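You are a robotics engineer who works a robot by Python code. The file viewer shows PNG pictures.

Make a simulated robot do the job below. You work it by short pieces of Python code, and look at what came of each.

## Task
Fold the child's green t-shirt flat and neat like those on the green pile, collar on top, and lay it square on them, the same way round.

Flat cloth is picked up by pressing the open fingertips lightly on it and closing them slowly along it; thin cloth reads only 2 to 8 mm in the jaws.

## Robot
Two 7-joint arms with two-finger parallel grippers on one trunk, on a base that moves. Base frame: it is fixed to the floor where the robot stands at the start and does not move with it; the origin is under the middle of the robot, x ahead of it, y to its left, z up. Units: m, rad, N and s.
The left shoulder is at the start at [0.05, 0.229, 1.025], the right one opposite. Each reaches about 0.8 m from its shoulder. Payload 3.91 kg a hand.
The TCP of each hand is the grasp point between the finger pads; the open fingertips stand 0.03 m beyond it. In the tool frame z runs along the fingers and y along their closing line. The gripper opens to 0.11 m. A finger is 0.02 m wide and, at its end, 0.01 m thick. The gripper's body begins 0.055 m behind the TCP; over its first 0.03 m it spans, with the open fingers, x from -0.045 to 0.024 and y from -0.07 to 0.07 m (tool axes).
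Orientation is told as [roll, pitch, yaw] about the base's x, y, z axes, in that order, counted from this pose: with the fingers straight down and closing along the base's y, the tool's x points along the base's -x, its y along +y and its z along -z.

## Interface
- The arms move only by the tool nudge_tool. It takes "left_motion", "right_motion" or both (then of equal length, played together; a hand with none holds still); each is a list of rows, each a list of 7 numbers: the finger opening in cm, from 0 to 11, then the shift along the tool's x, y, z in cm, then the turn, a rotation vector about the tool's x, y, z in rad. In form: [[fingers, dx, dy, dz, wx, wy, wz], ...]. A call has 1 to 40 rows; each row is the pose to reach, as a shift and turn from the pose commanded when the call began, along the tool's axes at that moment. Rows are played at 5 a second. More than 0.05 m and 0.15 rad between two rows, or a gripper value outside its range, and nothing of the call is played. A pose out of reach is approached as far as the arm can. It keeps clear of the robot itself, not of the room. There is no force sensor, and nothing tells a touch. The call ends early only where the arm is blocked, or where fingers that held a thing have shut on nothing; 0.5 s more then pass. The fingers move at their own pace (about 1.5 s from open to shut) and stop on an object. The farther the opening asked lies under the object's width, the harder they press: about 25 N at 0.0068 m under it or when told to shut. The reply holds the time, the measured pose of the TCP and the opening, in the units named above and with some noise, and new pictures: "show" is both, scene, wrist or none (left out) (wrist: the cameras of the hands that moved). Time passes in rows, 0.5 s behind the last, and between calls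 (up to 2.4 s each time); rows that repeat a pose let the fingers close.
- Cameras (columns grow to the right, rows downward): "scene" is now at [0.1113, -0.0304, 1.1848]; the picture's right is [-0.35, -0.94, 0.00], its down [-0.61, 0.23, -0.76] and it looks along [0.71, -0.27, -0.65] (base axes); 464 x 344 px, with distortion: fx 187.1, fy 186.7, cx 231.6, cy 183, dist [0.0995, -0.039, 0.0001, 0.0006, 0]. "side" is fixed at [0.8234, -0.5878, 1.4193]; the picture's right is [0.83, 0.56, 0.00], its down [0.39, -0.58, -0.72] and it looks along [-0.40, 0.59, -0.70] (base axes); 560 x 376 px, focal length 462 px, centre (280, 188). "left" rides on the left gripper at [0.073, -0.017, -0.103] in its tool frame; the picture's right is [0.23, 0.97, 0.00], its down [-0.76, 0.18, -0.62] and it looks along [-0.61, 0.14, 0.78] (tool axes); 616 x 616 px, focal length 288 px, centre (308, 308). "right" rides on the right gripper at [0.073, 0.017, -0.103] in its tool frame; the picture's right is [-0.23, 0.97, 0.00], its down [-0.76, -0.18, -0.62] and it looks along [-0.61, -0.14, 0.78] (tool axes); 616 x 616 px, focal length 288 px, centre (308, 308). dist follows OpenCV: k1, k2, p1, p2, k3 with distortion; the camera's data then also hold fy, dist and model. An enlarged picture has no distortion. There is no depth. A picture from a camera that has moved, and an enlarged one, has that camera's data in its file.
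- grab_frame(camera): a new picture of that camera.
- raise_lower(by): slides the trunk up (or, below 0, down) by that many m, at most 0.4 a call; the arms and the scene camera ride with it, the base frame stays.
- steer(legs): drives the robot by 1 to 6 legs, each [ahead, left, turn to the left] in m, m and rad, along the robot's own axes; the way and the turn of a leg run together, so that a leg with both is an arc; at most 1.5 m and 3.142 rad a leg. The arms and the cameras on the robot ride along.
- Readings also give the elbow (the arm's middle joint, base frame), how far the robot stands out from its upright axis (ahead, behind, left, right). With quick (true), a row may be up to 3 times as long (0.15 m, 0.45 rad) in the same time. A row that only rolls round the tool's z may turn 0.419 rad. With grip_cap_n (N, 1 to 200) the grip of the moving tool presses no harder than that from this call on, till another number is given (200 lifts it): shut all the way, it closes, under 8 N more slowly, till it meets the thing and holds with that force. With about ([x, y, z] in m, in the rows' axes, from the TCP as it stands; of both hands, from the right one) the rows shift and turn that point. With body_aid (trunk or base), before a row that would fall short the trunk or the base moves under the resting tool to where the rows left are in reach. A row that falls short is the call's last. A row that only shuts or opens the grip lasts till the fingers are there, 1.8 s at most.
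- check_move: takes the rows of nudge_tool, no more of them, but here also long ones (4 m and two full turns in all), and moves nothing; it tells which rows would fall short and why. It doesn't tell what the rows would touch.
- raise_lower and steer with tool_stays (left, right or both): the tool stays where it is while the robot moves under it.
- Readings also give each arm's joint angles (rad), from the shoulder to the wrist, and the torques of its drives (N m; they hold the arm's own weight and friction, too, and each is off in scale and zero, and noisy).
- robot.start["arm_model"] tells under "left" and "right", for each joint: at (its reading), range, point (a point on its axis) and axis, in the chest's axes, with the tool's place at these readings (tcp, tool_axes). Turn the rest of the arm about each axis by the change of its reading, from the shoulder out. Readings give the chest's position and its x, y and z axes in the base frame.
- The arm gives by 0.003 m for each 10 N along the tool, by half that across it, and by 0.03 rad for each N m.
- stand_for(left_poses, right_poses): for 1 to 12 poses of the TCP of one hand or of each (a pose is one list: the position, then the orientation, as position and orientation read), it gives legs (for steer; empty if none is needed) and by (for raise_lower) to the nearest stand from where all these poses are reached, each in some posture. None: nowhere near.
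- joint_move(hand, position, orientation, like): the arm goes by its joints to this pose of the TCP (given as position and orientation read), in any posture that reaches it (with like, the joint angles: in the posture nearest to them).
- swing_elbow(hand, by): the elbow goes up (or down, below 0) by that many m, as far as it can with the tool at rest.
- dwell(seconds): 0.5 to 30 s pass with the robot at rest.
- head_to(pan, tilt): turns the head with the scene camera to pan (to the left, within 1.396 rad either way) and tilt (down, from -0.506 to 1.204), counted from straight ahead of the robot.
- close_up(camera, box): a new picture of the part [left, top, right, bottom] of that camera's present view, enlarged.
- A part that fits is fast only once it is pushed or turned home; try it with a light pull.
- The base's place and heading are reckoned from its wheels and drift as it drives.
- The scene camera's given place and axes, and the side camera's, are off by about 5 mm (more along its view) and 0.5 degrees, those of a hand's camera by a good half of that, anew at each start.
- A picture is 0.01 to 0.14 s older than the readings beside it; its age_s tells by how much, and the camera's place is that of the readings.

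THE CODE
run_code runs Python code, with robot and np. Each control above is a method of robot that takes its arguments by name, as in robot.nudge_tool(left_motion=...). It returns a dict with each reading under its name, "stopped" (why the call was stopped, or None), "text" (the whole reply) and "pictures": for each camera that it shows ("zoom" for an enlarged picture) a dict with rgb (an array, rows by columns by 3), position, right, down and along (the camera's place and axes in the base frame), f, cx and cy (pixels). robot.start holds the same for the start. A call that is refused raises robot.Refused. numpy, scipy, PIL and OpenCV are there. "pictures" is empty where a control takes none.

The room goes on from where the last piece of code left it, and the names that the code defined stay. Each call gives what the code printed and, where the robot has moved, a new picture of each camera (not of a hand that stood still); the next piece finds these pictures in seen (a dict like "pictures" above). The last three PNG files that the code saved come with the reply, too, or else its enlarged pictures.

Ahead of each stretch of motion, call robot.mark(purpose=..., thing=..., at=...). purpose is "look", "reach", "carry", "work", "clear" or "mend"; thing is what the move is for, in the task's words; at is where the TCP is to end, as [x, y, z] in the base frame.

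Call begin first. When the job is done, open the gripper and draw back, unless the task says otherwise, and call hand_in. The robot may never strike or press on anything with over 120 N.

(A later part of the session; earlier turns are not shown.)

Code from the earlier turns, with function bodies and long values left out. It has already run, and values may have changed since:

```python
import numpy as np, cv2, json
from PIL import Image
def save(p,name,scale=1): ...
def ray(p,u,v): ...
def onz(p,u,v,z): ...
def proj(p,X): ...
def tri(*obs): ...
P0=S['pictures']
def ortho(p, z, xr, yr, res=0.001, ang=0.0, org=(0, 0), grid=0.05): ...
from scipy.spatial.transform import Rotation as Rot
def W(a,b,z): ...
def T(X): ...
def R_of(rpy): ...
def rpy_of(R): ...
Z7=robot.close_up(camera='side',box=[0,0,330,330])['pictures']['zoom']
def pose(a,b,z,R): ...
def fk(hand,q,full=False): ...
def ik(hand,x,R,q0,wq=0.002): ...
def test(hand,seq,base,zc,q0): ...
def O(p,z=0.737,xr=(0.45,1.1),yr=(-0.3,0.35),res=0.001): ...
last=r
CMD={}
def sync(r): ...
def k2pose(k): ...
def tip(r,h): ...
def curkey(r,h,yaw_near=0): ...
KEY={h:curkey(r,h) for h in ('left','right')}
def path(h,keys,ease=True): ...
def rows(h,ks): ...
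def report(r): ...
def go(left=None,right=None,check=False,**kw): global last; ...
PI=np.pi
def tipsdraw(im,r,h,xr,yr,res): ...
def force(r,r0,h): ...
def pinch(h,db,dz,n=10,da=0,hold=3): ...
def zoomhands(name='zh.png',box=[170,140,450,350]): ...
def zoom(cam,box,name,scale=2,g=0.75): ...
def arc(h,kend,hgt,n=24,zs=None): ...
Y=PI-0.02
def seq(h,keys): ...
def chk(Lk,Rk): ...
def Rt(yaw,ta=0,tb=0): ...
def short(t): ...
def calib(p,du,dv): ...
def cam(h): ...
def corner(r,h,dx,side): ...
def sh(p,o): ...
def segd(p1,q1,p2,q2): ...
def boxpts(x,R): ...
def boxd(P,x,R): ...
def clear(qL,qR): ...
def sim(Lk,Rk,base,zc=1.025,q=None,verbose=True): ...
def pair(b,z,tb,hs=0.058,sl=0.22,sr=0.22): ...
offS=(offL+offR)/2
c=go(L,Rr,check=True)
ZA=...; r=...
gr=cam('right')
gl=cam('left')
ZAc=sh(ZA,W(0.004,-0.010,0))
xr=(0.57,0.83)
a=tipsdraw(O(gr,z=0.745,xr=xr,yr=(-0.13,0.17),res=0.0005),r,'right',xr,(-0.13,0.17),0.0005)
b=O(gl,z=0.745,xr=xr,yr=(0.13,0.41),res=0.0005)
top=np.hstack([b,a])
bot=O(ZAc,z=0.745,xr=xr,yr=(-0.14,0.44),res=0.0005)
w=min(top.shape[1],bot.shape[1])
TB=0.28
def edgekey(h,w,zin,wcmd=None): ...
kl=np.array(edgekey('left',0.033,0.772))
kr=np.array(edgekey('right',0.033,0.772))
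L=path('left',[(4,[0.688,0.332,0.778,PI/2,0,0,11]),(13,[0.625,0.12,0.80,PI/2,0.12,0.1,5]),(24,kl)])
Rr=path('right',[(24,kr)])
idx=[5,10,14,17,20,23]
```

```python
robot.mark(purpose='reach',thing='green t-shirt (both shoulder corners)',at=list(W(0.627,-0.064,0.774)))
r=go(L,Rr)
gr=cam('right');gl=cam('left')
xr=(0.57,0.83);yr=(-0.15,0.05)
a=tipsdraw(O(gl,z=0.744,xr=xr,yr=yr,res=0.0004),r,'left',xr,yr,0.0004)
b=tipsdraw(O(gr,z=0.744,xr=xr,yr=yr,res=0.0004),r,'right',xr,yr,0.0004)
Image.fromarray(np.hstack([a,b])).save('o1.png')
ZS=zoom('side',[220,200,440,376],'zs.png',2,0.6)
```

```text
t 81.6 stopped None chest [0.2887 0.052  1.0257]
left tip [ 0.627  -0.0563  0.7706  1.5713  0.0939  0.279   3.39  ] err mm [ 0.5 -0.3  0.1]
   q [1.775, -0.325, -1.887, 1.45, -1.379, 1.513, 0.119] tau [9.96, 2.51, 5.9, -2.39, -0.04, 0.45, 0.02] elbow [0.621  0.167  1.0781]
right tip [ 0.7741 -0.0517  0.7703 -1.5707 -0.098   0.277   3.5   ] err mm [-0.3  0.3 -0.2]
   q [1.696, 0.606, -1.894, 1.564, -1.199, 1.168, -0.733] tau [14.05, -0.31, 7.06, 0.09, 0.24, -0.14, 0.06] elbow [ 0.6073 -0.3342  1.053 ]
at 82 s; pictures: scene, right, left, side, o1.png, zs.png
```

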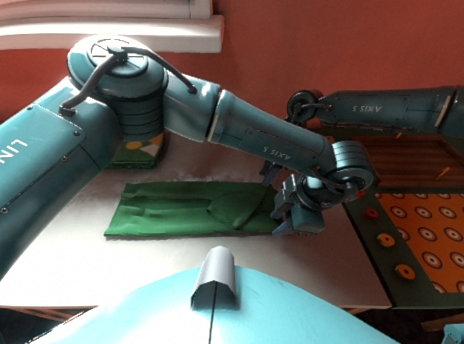

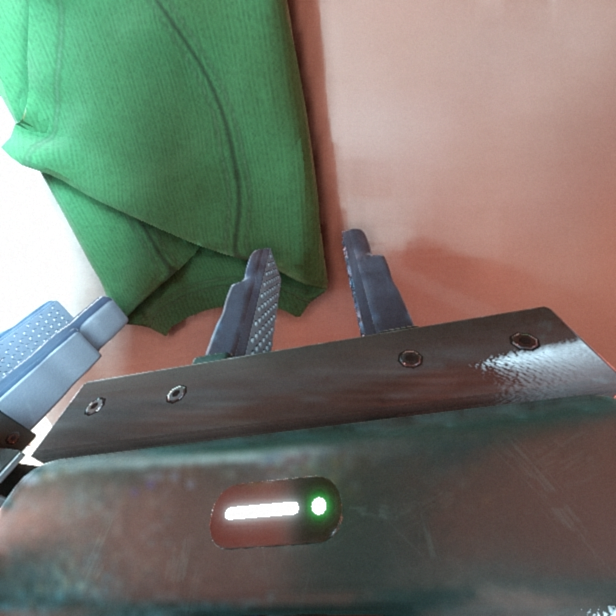

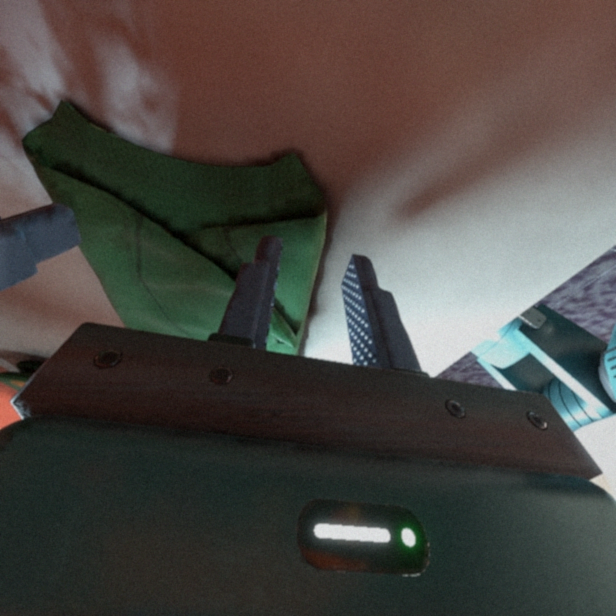

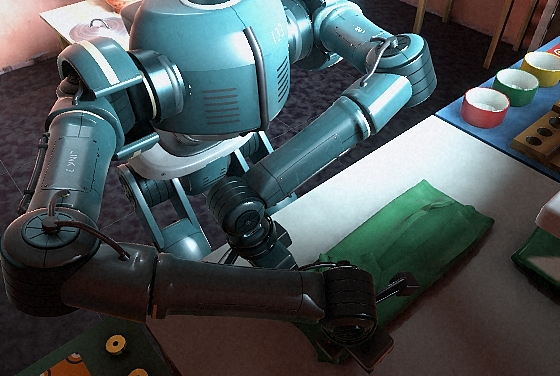

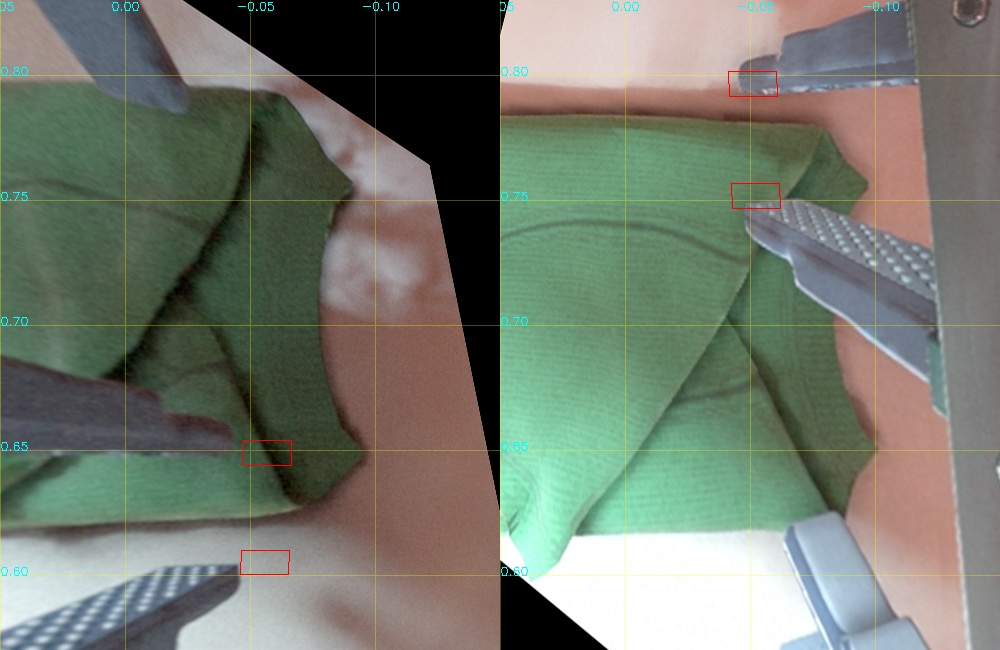

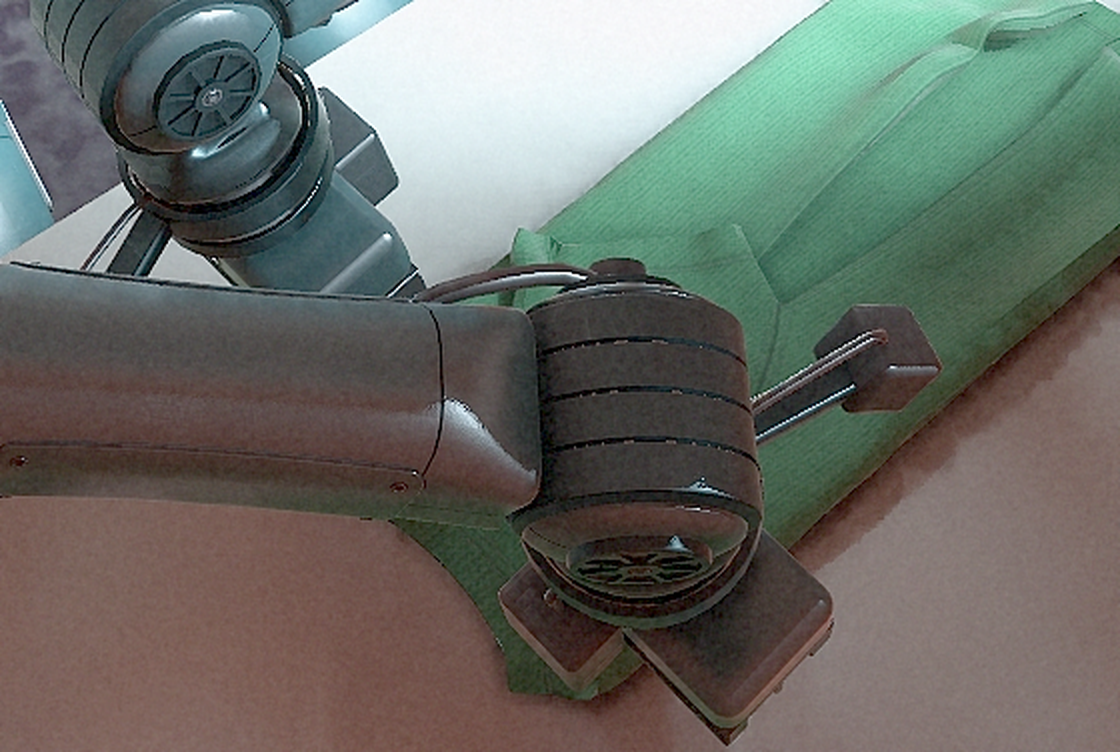

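```python
def edgekey(h,w,zin,wcmd=None):
    s=min(0.22,np.arcsin(0.004/(w+0.01)))
    if h=='right': return [0.757+w/2*np.cos(s),-0.052,zin-w/2*np.sin(s),-PI/2,-s,TB,100*(w if wcmd is None else wcmd)]
    return [0.646-w/2*np.cos(s),-0.053,zin-w/2*np.sin(s),PI/2,s,TB,100*(w if wcmd is None else wcmd)]
z0=0.7435
L=path('left',[(6,edgekey('left',0.034,z0))]);Rr=path('right',[(6,edgekey('right',0.034,z0))])
r=go(L,Rr)
lag={h:tip(r,h)[2]-KEY[h][2] for h in ('left','right')};print(lag)
zoomhands(box=[170,130,450,350])
```

```text
t 83.0 stopped None chest [0.2882 0.0523 1.026 ]
left tip [ 0.6289 -0.0528  0.7444  1.5694  0.0944  0.2789  3.39  ] err mm [-0.2  0.2  2.4]
   q [1.728, -0.33, -1.936, 1.44, -1.414, 1.473, 0.12] tau [8.51, 2.51, 4.94, -1.52, -0.15, -0.18, 0.08] elbow [0.6222 0.1663 1.064 ]
right tip [ 0.7737 -0.0515  0.7437 -1.5707 -0.096   0.276   3.48  ] err mm [-0.2  0.5  1.7]
   q [1.646, 0.595, -1.908, 1.546, -1.23, 1.124, -0.744] tau [12.48, -0.6, 6.02, -0.09, 0.11, -0.25, 0.01] elbow [ 0.6097 -0.3323  1.039 ]
{'left': np.float64(0.0024328362039884865), 'right': np.float64(0.001713765395079836)}
at 83 s; pictures: scene, right, left, side, zh.png
```

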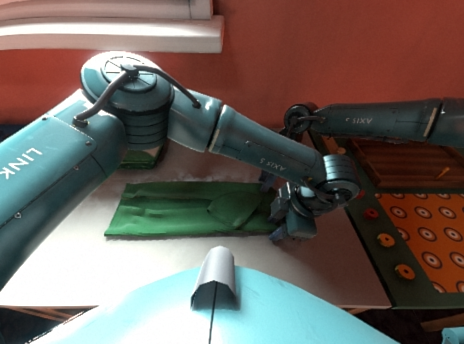

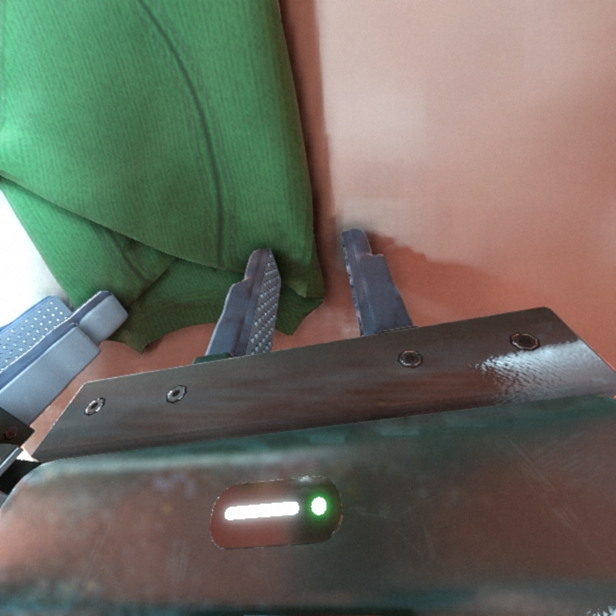

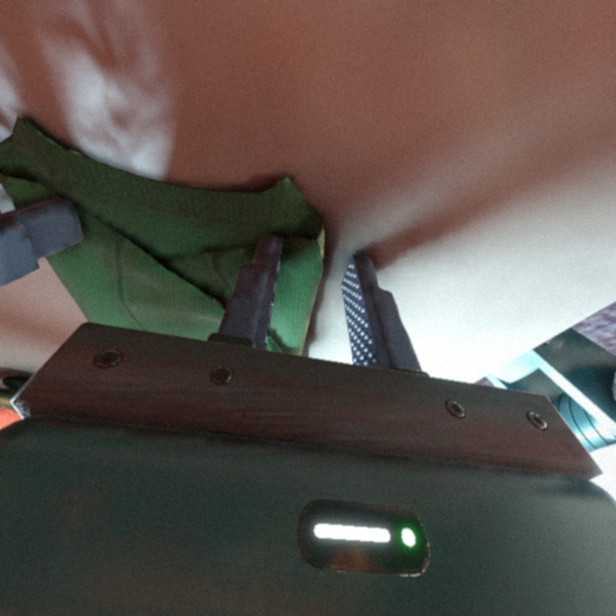

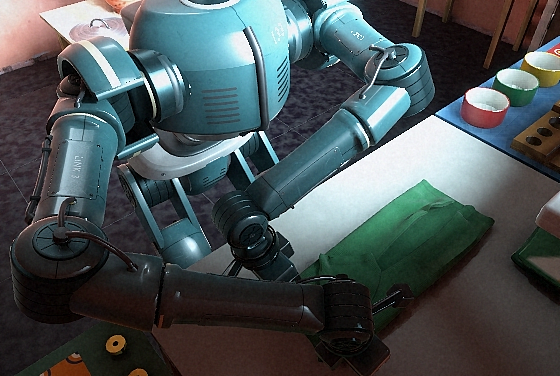

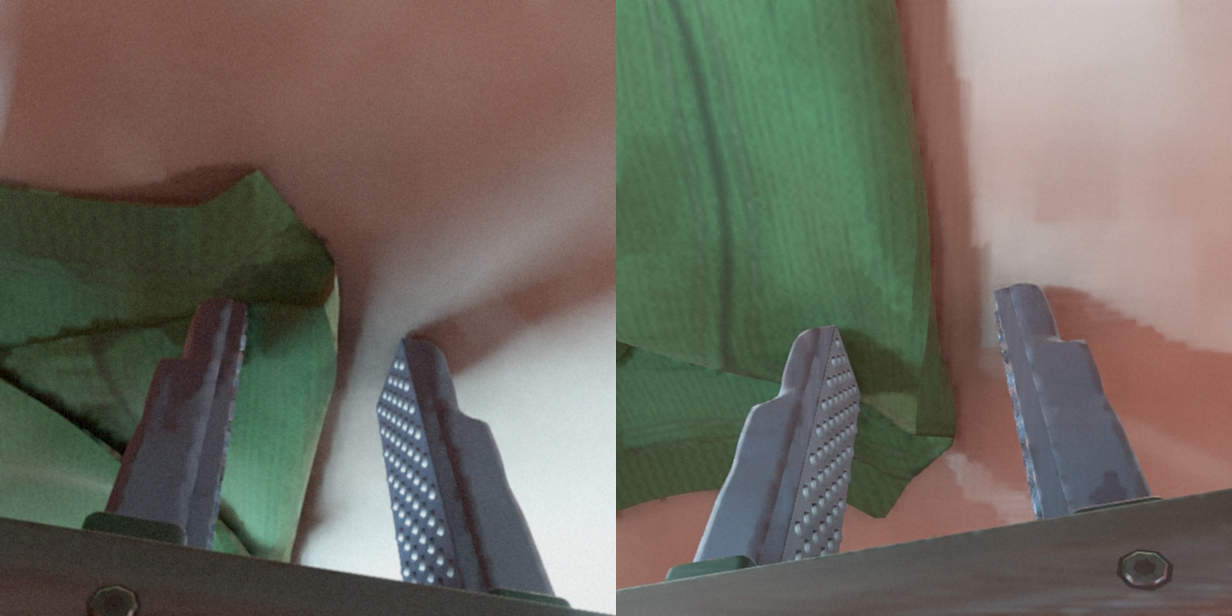

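```python
robot.mark(purpose='work',thing='green t-shirt (fold in half, collar over to the hem)',at=list(W(0.70,0.31,0.81)))
ws=[(0.030,0.030),(0.026,0.026),(0.022,0.022),(0.018,0.018),(0.014,0.014),(0.010,0.010),(0.007,0.005),(0.006,0.0),(0.006,0.0),(0.006,0.0),(0.006,0.0)]
L=np.array([edgekey('left',w,0.7437,wc) for w,wc in ws]);Rr=np.array([edgekey('right',w,0.7432,wc) for w,wc in ws])
r=go(L,Rr)
zoomhands(box=[170,130,450,350])
```

```text
t 90.5 stopped None chest [0.2886 0.0521 1.0247]
left tip [ 0.6423 -0.0534  0.7449  1.5733  0.2173  0.2795  0.37  ] err mm [-0.7 -0.4  1.9]
   q [1.752, -0.342, -1.953, 1.482, -1.513, 1.463, 0.178] tau [9.3, 2.33, 4.21, -1.94, -0.36, 0.34, 0.06] elbow [0.6203 0.1626 1.0689]
right tip [ 0.7597 -0.0516  0.7438 -1.5697 -0.2183  0.2808  0.55  ] err mm [-0.2  0.4  1.2]
   q [1.637, 0.567, -1.911, 1.482, -1.114, 1.215, -0.82] tau [13.05, -0.38, 5.86, 0.26, 0.24, 0.15, 0.02] elbow [ 0.6136 -0.3239  1.036 ]
at 91 s; pictures: scene, right, left, side, zh.png
```

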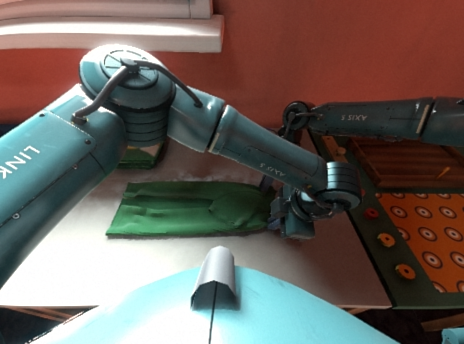

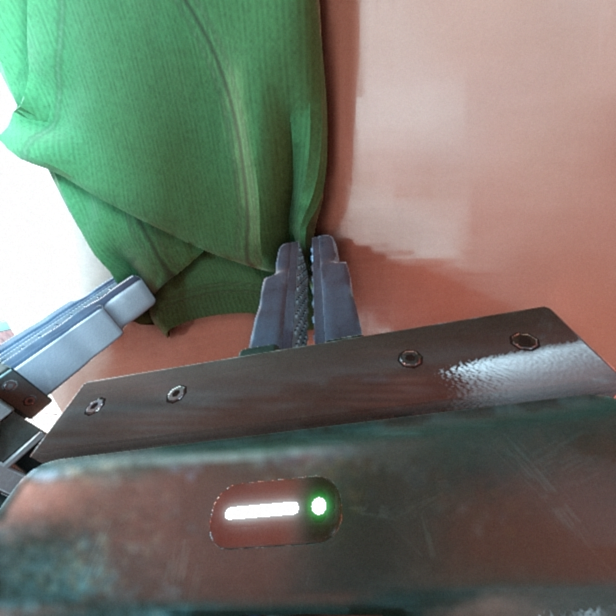

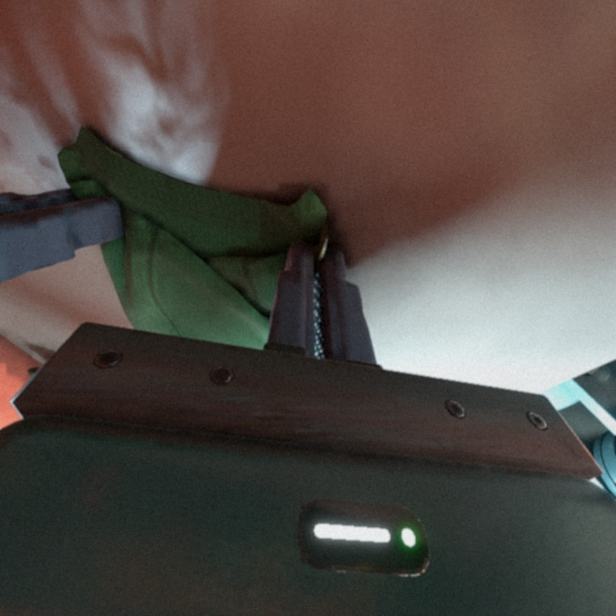

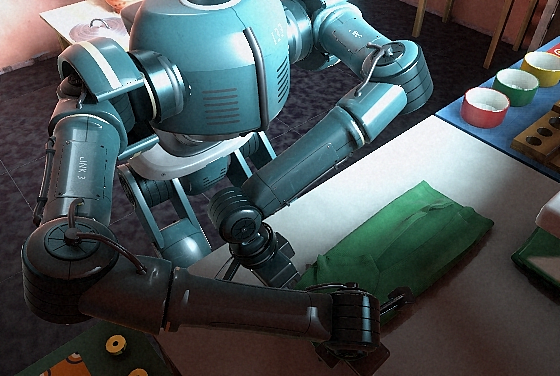

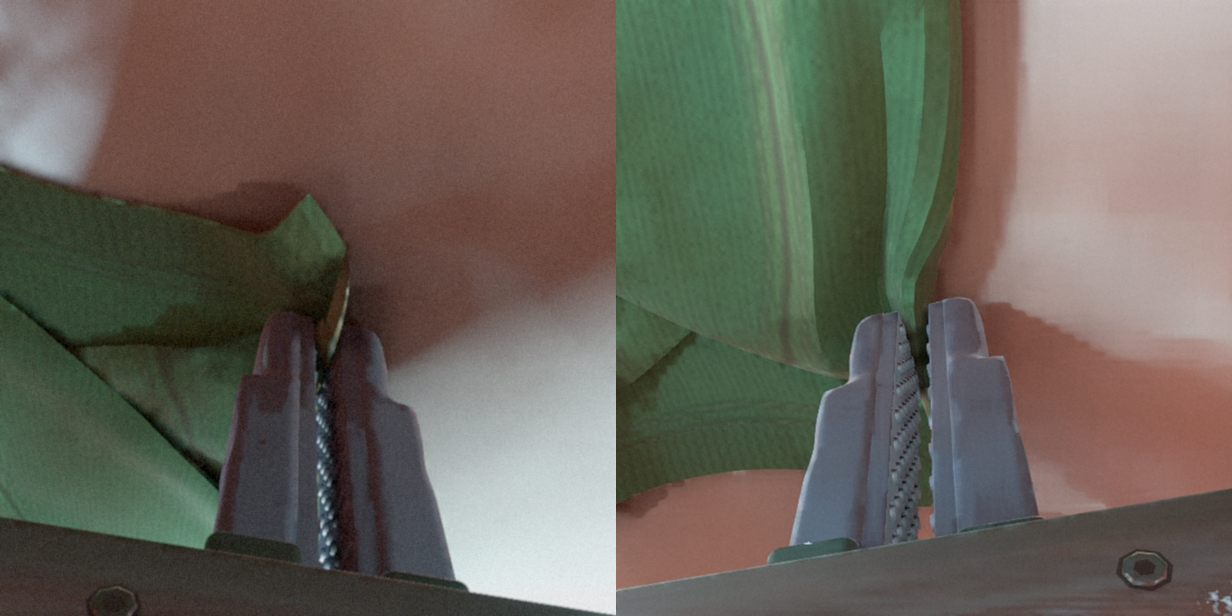

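```python
def pr(b,z,tb,sl,sr,da=0): return [0.643+da,b,z,PI/2,sl,tb,0],[0.760+da,b,z,-PI/2,-sr,tb,0]
k1=pr(-0.044,0.785,0.15,0.27,0.17,-0.002);k2=pr(-0.005,0.842,-0.2,0.33,0.10,-0.008)
L=path('left',[(5,k1[0]),(13,k2[0])]);Rr=path('right',[(5,k1[1]),(13,k2[1])])
go(L,Rr,check=True)
idx=[2,5,9,12]
q=sim(L[idx],Rr[idx],(0.2887,0.052))
ps=[pr(0.238,0.842,-0.2,0.33,0.10,-0.008),pr(0.26,0.82,-0.5,0.33,0.10,-0.006),pr(0.278,0.79,-0.7,0.33,0.10,-0.004),pr(0.278,0.79,-0.85,0.33,0.10,-0.004),pr(0.32,0.785,-0.55,0.33,0.10,-0.004)]
q=sim([p[0] for p in ps],[p[1] for p in ps],(0.2887,0.295),q=q)
```

```text
left rows 13 max step 0.012 0.060
right rows 13 max step 0.013 0.060
every row is in reach
[ 0.64 -0.05  0.76] err [np.float64(0.0), np.float64(0.0)] clear (np.float64(0.071), np.float64(0.014), np.float64(0.062)) wr [ 0.59 -0.1   0.97] [ 0.8  -0.1   0.98] 
      [ 1.8  -0.27 -1.92  1.6  -1.54  1.44  0.23] [ 1.7   0.53 -1.92  1.51 -1.14  1.25 -0.74]
[ 0.64 -0.04  0.79] err [np.float64(0.0), np.float64(0.0)] clear (np.float64(0.079), np.float64(0.014), np.float64(0.061)) wr [ 0.58 -0.06  1.  ] [ 0.79 -0.06  1.01] 
      [ 1.86 -0.16 -1.86  1.75 -1.58  1.39  0.3 ] [ 1.79  0.47 -1.93  1.53 -1.16  1.32 -0.63]
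[ 0.64 -0.02  0.83] err [np.float64(0.0), np.float64(0.0)] clear (np.float64(0.086), np.float64(0.015), np.float64(0.054)) wr [0.57 0.01 1.04] [0.78 0.01 1.05] 
      [ 1.9   0.09 -1.79  2.03 -1.69  1.28  0.42] [ 1.9   0.27 -1.96  1.48 -1.17  1.47 -0.48]
[ 0.64 -0.    0.84] err [np.float64(0.0), np.float64(0.0)] clear (np.float64(0.085), np.float64(0.014), np.float64(0.05)) wr [0.56 0.04 1.05] [0.77 0.04 1.06] 
      [ 1.91  0.19 -1.76  2.12 -1.74  1.23  0.46] [ 1.93  0.19 -1.97  1.43 -1.16  1.54 -0.44]
[0.64 0.24 0.84] err [np.float64(0.0), np.float64(0.0)] clear (np.float64(0.085), np.float64(0.014), np.float64(0.05)) wr [0.56 0.28 1.05] [0.77 0.28 1.06] 
      [ 1.91  0.19 -1.76  2.12 -1.74  1.23  0.46] [ 1.93  0.19 -1.97  1.43 -1.16  1.54 -0.44]
[0.64 0.26 0.82] err [np.float64(0.0), np.float64(0.0)] clear (np.float64(0.081), np.float64(0.014), np.float64(0.039)) wr [0.57 0.36 1.  ] [0.78 0.36 1.01] 
      [ 1.74  0.47 -1.81  2.32 -2.1   1.01  0.55] [ 1.86 -0.1  -2.07  1.18 -1.19  1.72 -0.42]
[0.64 0.28 0.79] err [np.float64(0.0), np.float64(0.0)] clear (np.float64(0.071), np.float64(0.014), np.float64(0.022)) wr [0.57 0.41 0.95] [0.78 0.42 0.96] 
      [ 1.54  0.69 -1.85  2.37 -2.41  0.82  0.55] [ 1.73 -0.33 -2.18  0.89 -1.24  1.85 -0.46]
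[0.64 0.28 0.79] err [np.float64(0.0), np.float64(0.0041)] clear (np.float64(0.063), np.float64(0.013), np.float64(0.006)) wr [0.57 0.43 0.93] [0.78 0.44 0.94] 
      [ 1.42  0.78 -1.83  2.38 -2.55  0.67  0.57] [ 1.63 -0.39 -2.14  0.77 -1.4   2.   -0.49]
[0.64 0.32 0.78] err [np.float64(0.0), np.float64(0.0)] clear (np.float64(0.072), np.float64(0.014), np.float64(0.023)) wr [0.57 0.43 0.96] [0.78 0.43 0.97] 
      [ 1.62  0.75 -1.89  2.41 -2.26  0.9   0.42] [ 1.66 -0.34 -2.    0.82 -1.34  1.84 -0.46]
at 91 s; pictures: scene, side
```

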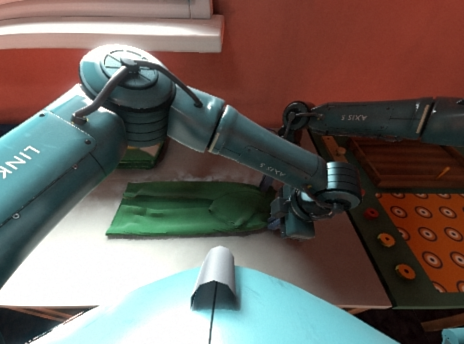

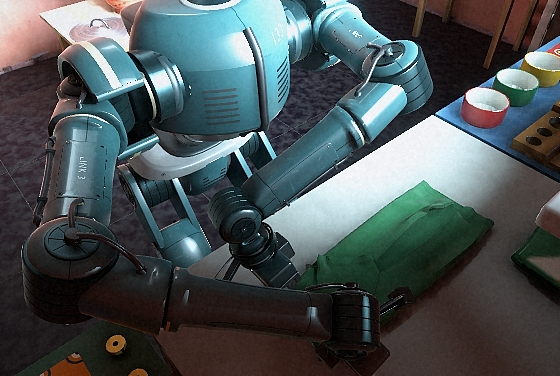

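```python
r=go(L,Rr)
ZS=zoom('side',[220,170,520,376],'zs.png',2,0.6)
```

```text
t 93.6 stopped None chest [0.2889 0.0521 1.0247]
left tip [ 0.6351 -0.0047  0.8417  1.5713  0.3301 -0.2008  0.37  ] err mm [ 0.1  0.3 -0.3]
   q [1.918, 0.176, -1.77, 2.114, -1.737, 1.216, 0.45] tau [9.65, 2.39, 5.48, -2.17, -0.38, 0.01, 0.06] elbow [0.6274 0.3195 1.1261]
right tip [ 0.7524 -0.0044  0.8425 -1.5746 -0.1018 -0.1986  0.53  ] err mm [0.4 0.6 0.5]
   q [1.918, 0.204, -1.955, 1.44, -1.173, 1.55, -0.428] tau [14.36, 0.51, 6.17, -1.5, 0.07, 0.19, 0.02] elbow [ 0.6332 -0.2185  1.1218]
at 94 s; pictures: scene, right, left, side, zs.png
```

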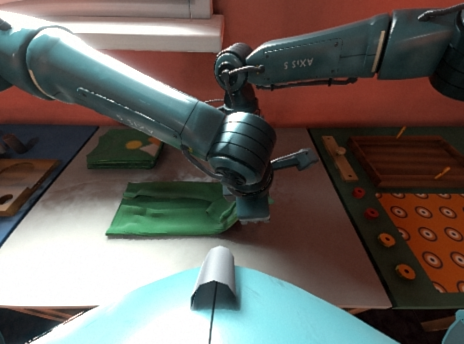

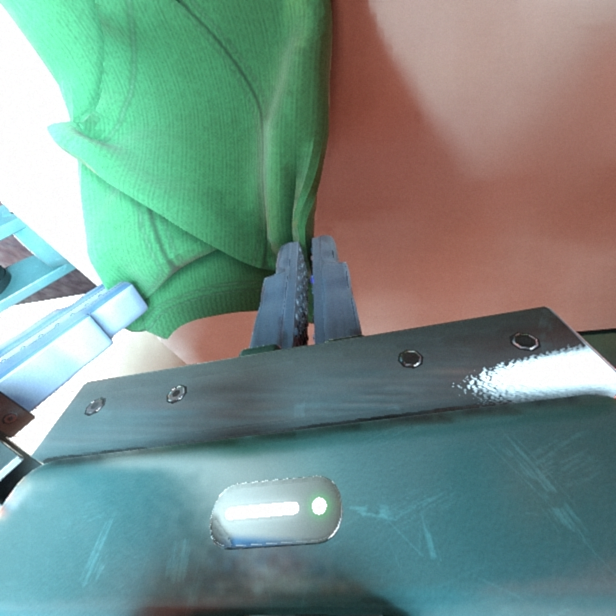

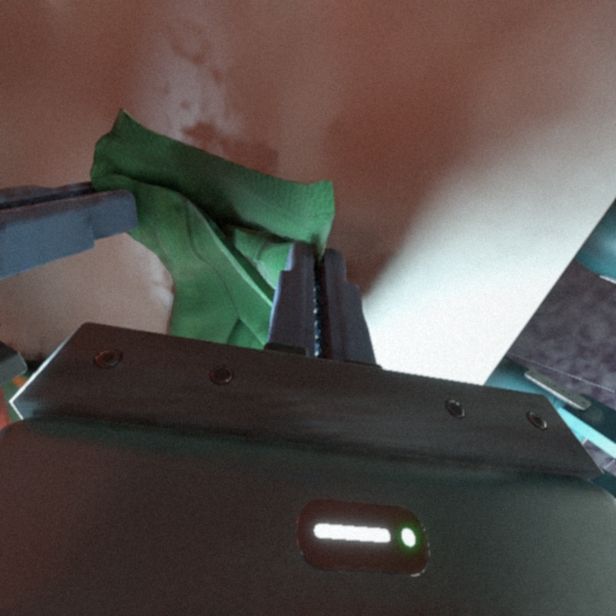

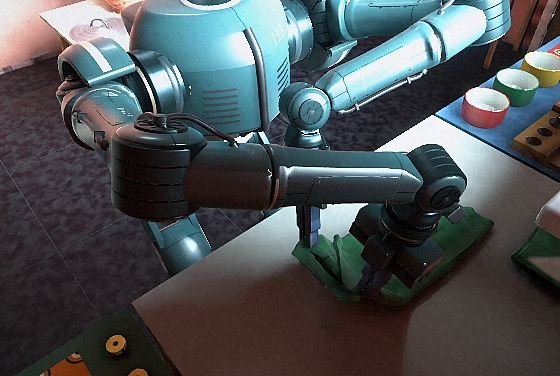

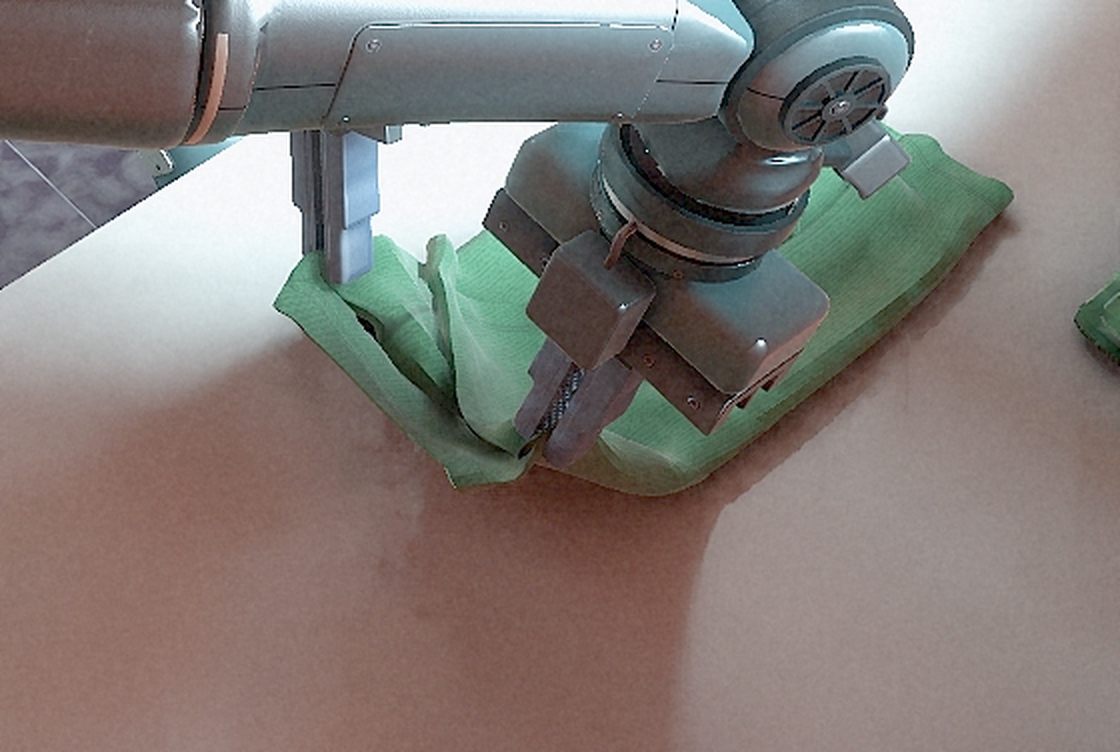

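```python
r0=last
r=robot.steer(legs=[[0.0,0.24,0.0]]);last=r
print(r['stopped'],r['robot x, y, heading'],r0['robot x, y, heading'])
def carry_cmd(r0,r):
    def Tm(r):
        x,y,h=r['robot x, y, heading'];return np.array([x,y,0]),Rot.from_euler('z',h).as_matrix()
    (t0,A0),(t1,A1)=Tm(r0),Tm(r)
    for h in ('left','right'):
        x,R=CMD[h];x=A1@A0.T@(x-t0)+t1;R=A1@A0.T@R;CMD[h]=(x,R)
        fake={h+'_position':x,h+'_orientation':rpy_of(R),h+'_gripper_width':KEY[h][6]/100}
        KEY[h]=curkey(fake,h,KEY[h][3])
carry_cmd(r0,r);report(r)
ZS=zoom('side',[260,170,540,376],'zs.png',2,0.6);ZA=zoom('scene',[150,130,360,260],'za.png')
```

```text
None [0.3615, 0.2019, -0.262] [0.2875, -0.0316, -0.27]
t 96.2 stopped None chest [0.2859 0.2903 1.0247]
left tip [ 0.6324  0.2346  0.8415  1.5755  0.3309 -0.1995  0.37  ] err mm [-10.   -8.1  -0.5]
   q [1.918, 0.175, -1.77, 2.114, -1.737, 1.216, 0.45] tau [9.84, 1.52, 6.04, -2.24, -0.38, 0.08, 0.07] elbow [0.6238 0.5579 1.126 ]
right tip [ 0.7496  0.2358  0.8423 -1.5697 -0.1008 -0.1991  0.53  ] err mm [-9.8 -7.8  0.3]
   q [1.918, 0.204, -1.955, 1.44, -1.173, 1.548, -0.429] tau [14.08, 1.15, 6.15, -1.38, 0.07, 0.2, 0.06] elbow [0.6315 0.0212 1.1219]
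at 97 s; pictures: scene, right, left, side, zs.png, za.png
```

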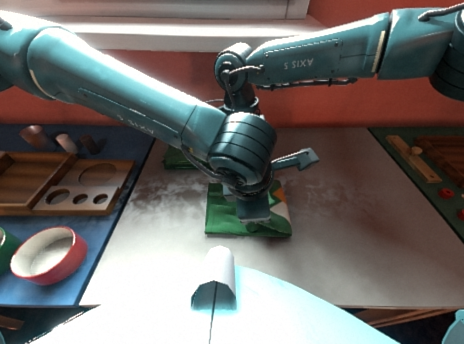

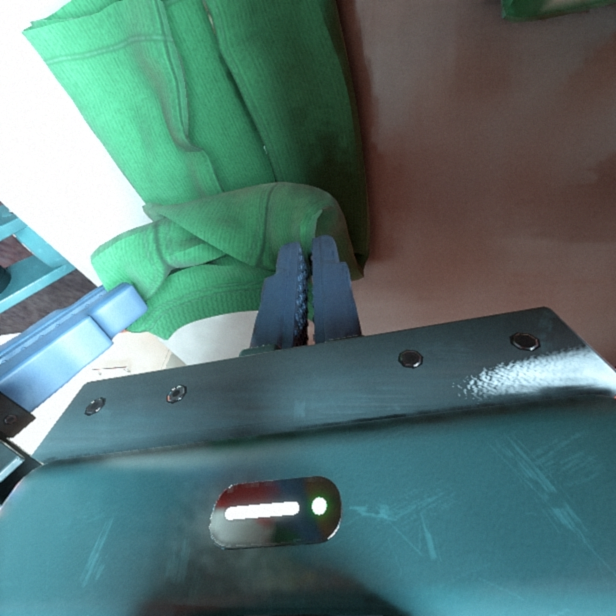

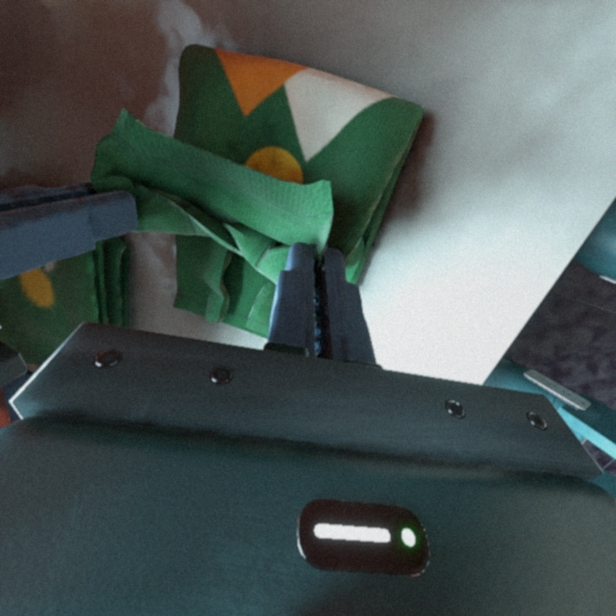

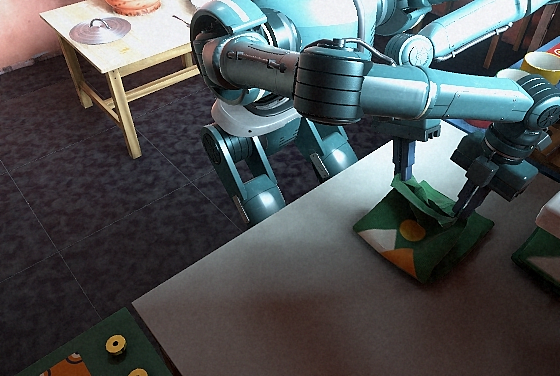

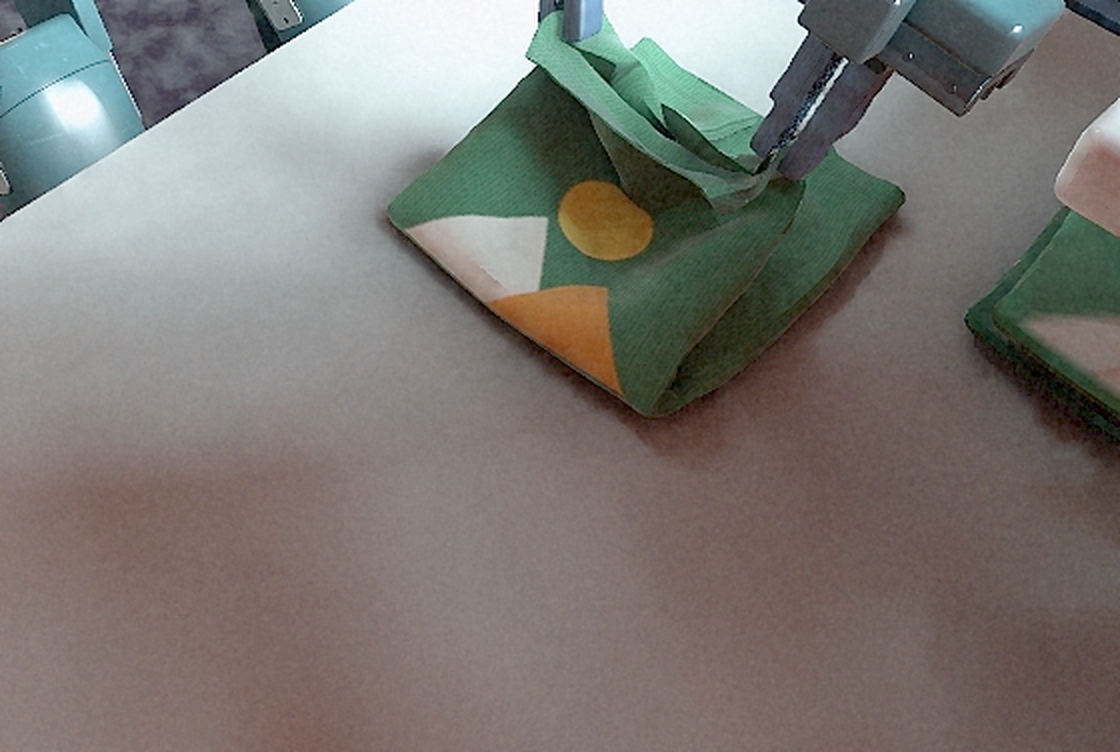

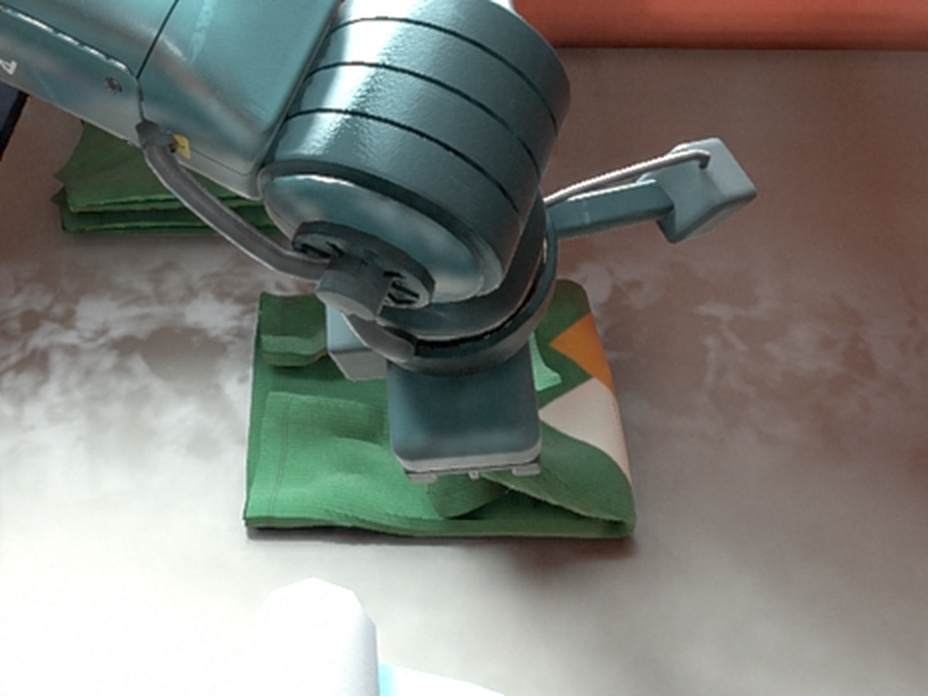

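```python
sync(r)
for h in ('left','right'):
    KEY[h]=curkey(r,h,KEY[h][3]);KEY[h][6]=0
gr=cam('right');gl=cam('left')
ZAc=sh(ZA,W(0.004,-0.010,0))
xr=(0.56,0.84);yr=(0.07,0.42)
a=O(gl,z=0.75,xr=xr,yr=yr,res=0.0006);b=O(gr,z=0.745,xr=xr,yr=yr,res=0.0006)
c_=O(ZAc,z=0.745,xr=xr,yr=yr,res=0.0006);d=O(sh(ZS,offS),z=0.747,xr=xr,yr=yr,res=0.0006)
Image.fromarray(np.vstack([np.hstack([a,b]),np.hstack([c_,d])])).save('o1.png')
Z=zoom('scene',[215,195,300,250],'za.png',2.2,0.7)
Z=zoom('right',[40,100,400,360],'zr.png',1.5,0.8)
```

```text
at 97 s; pictures: o1.png, za.png, zr.png
```

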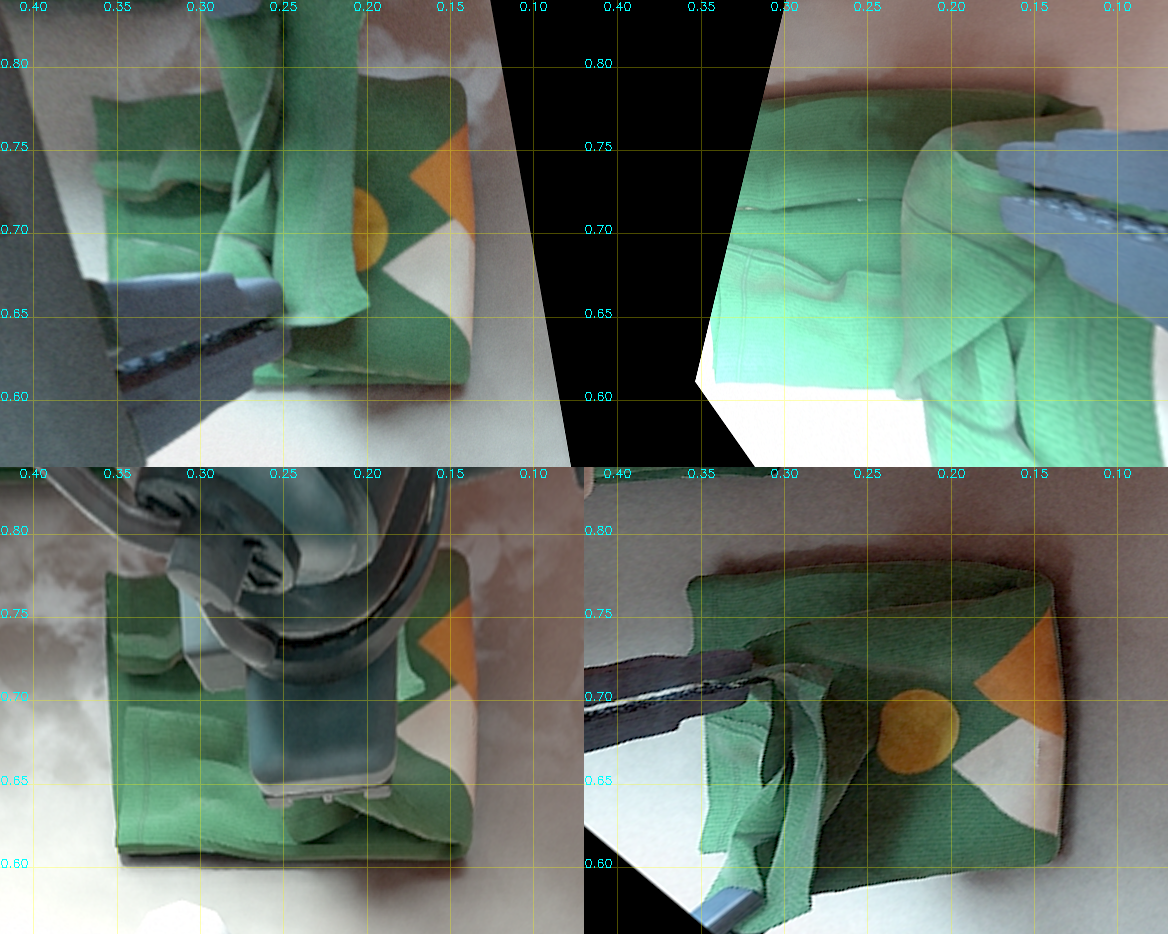

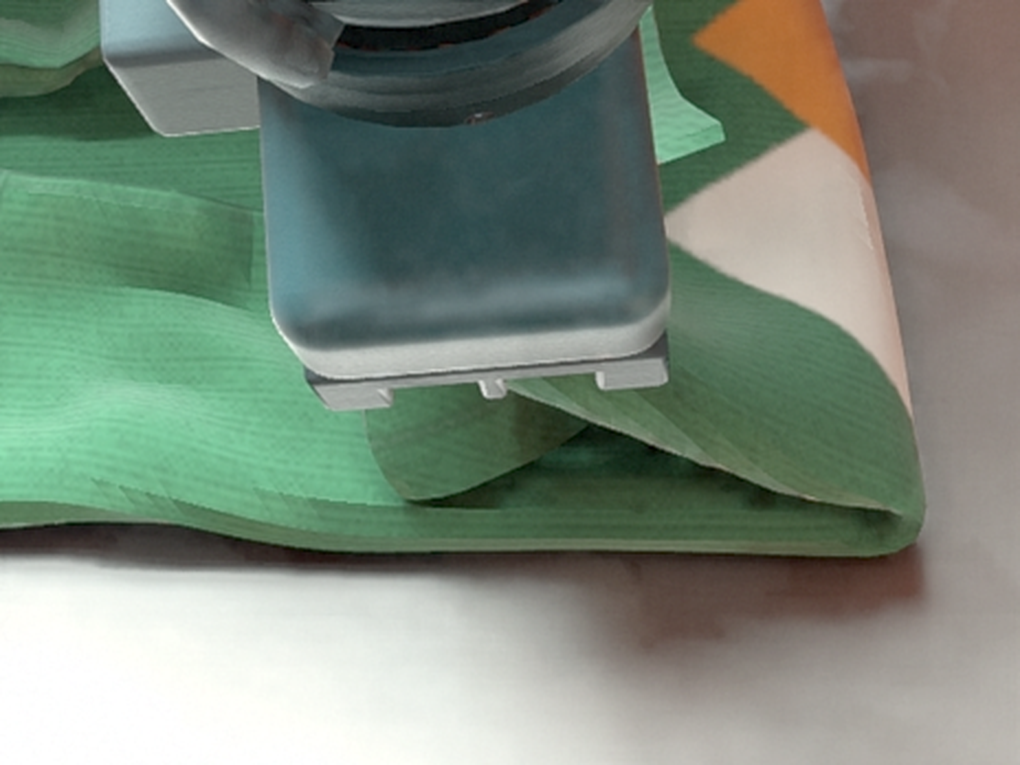

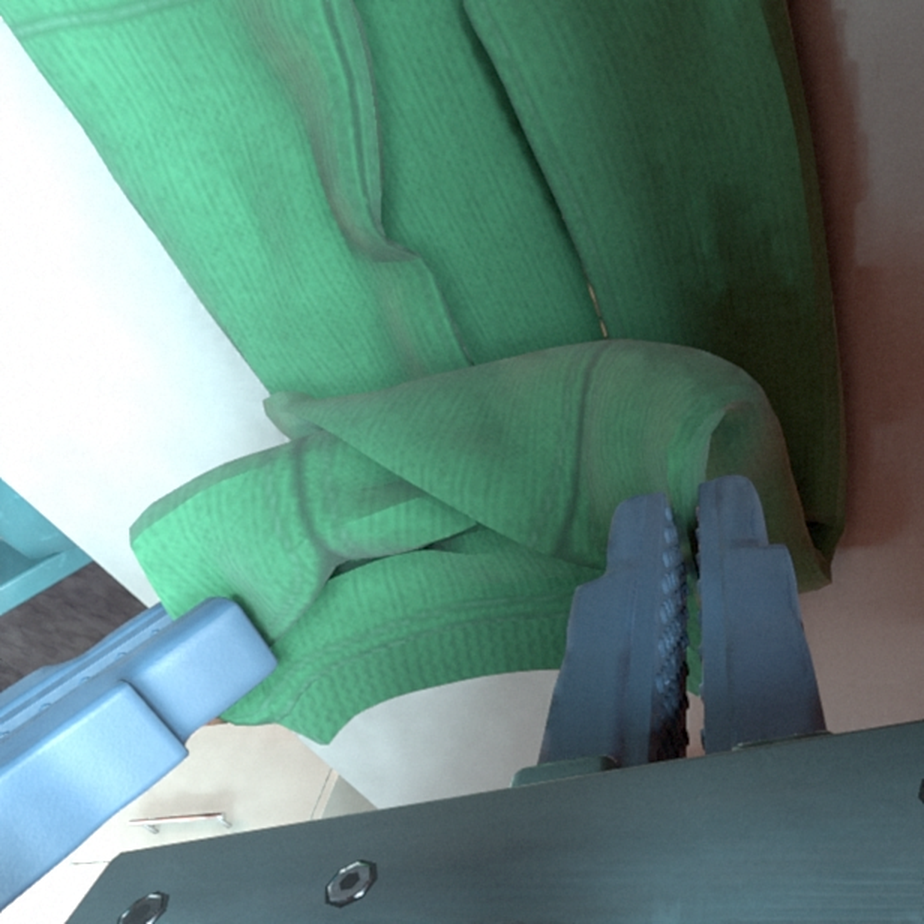

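```python
def pr(b,z,tb,sl,sr,da=0,w=0,sp=0): return [0.643+da-sp,b,z,PI/2,sl,tb,w],[0.760+da+sp,b,z,-PI/2,-sr,tb,w]
for te in (-0.82,-0.77,-0.72,-0.66):
    k1=pr(0.256,0.818,-0.52,0.33,0.10,-0.007);k2=pr(0.270,0.783,te,0.33,0.10,-0.005,sp=0.002)
    L=path('left',[(6,k1[0]),(12,k2[0])]);Rr=path('right',[(6,k1[1]),(12,k2[1])])
    c=go(L,Rr,check=True)
    if 'short' not in c['text']: break
q=sim(L[[5,8,11]],Rr[[5,8,11]],T(last['chest position'])[:2])
x,R=k2pose(Rr[-1]);print('lowest of right hand',boxpts(x,R)[:,2].min());x,R=k2pose(L[-1]);print('lowest of left hand',boxpts(x,R)[:,2].min())
```

```text
left rows 12 max step 0.010 0.070
right rows 12 max step 0.010 0.070
every row is in reach
[0.64 0.26 0.82] err [np.float64(0.0), np.float64(0.0)] clear (np.float64(0.08), np.float64(0.014), np.float64(0.037)) wr [0.56 0.36 1.  ] [0.77 0.36 1.01] 
      [ 1.73  0.49 -1.82  2.32 -2.12  0.99  0.55] [ 1.85 -0.12 -2.06  1.15 -1.21  1.74 -0.42]
[0.64 0.27 0.8 ] err [np.float64(0.0), np.float64(0.0)] clear (np.float64(0.073), np.float64(0.017), np.float64(0.023)) wr [0.56 0.4  0.96] [0.78 0.41 0.96] 
      [ 1.55  0.66 -1.84  2.37 -2.39  0.83  0.57] [ 1.75 -0.3  -2.16  0.92 -1.26  1.86 -0.46]
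[0.64 0.27 0.78] err [np.float64(0.0), np.float64(0.0)] clear (np.float64(0.064), np.float64(0.018), np.float64(0.007)) wr [0.56 0.42 0.93] [0.78 0.43 0.93] 
      [ 1.43  0.75 -1.84  2.37 -2.56  0.7   0.58] [ 1.61 -0.39 -2.14  0.74 -1.41  1.98 -0.51]
lowest of right hand 0.7776514437671705
lowest of left hand 0.8000085179614829
at 97 s; pictures: scene, side
```

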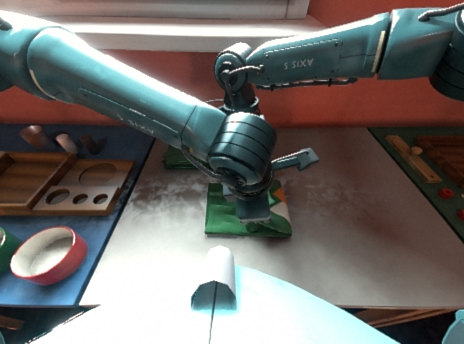

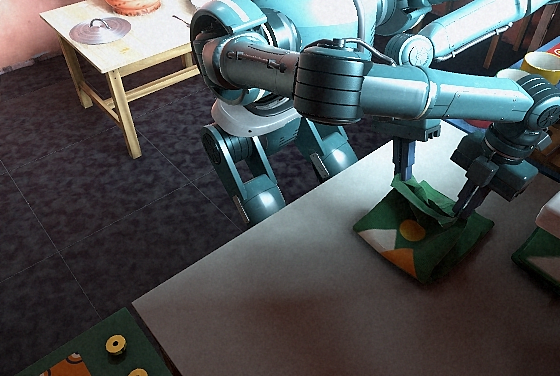

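```python
k1=pr(0.256,0.818,-0.50,0.33,0.10,-0.007);k2=pr(0.270,0.783,-0.74,0.33,0.10,-0.005,sp=0.002)
L=path('left',[(6,k1[0]),(12,k2[0])]);Rr=path('right',[(6,k1[1]),(12,k2[1])])
r=go(L,Rr)
print(clear(np.array(r['left_joint angles']),np.array(r['right_joint angles'])))
ZS=zoom('side',[330,170,520,320],'zs.png',2,0.6);ZA=zoom('scene',[190,165,310,250],'za.png',2.2,0.7)
```

```text
t 99.5 stopped None chest [0.2859 0.2898 1.0238]
left tip [ 0.6356  0.2694  0.7829  1.5727  0.3337 -0.7424  0.37  ] err mm [-0.4 -0.6 -0.1]
   q [1.522, 0.675, -1.887, 2.358, -2.485, 0.759, 0.602] tau [9.55, 0.37, 5.86, 0.97, -0.29, -0.39, 0.06] elbow [0.5835 0.7023 1.0049]
right tip [ 0.7576  0.2696  0.7832 -1.573  -0.1009 -0.7358  0.53  ] err mm [ 0.6 -0.4  0.2]
   q [1.702, -0.33, -2.192, 0.859, -1.269, 1.876, -0.469] tau [14.63, 1.05, 3.89, -1.8, -0.23, 0.56, 0.05] elbow [0.6242 0.1815 1.05  ]
(np.float64(0.075), np.float64(0.02), np.float64(0.023))
at 101 s; pictures: scene, right, left, side, zs.png, za.png
```

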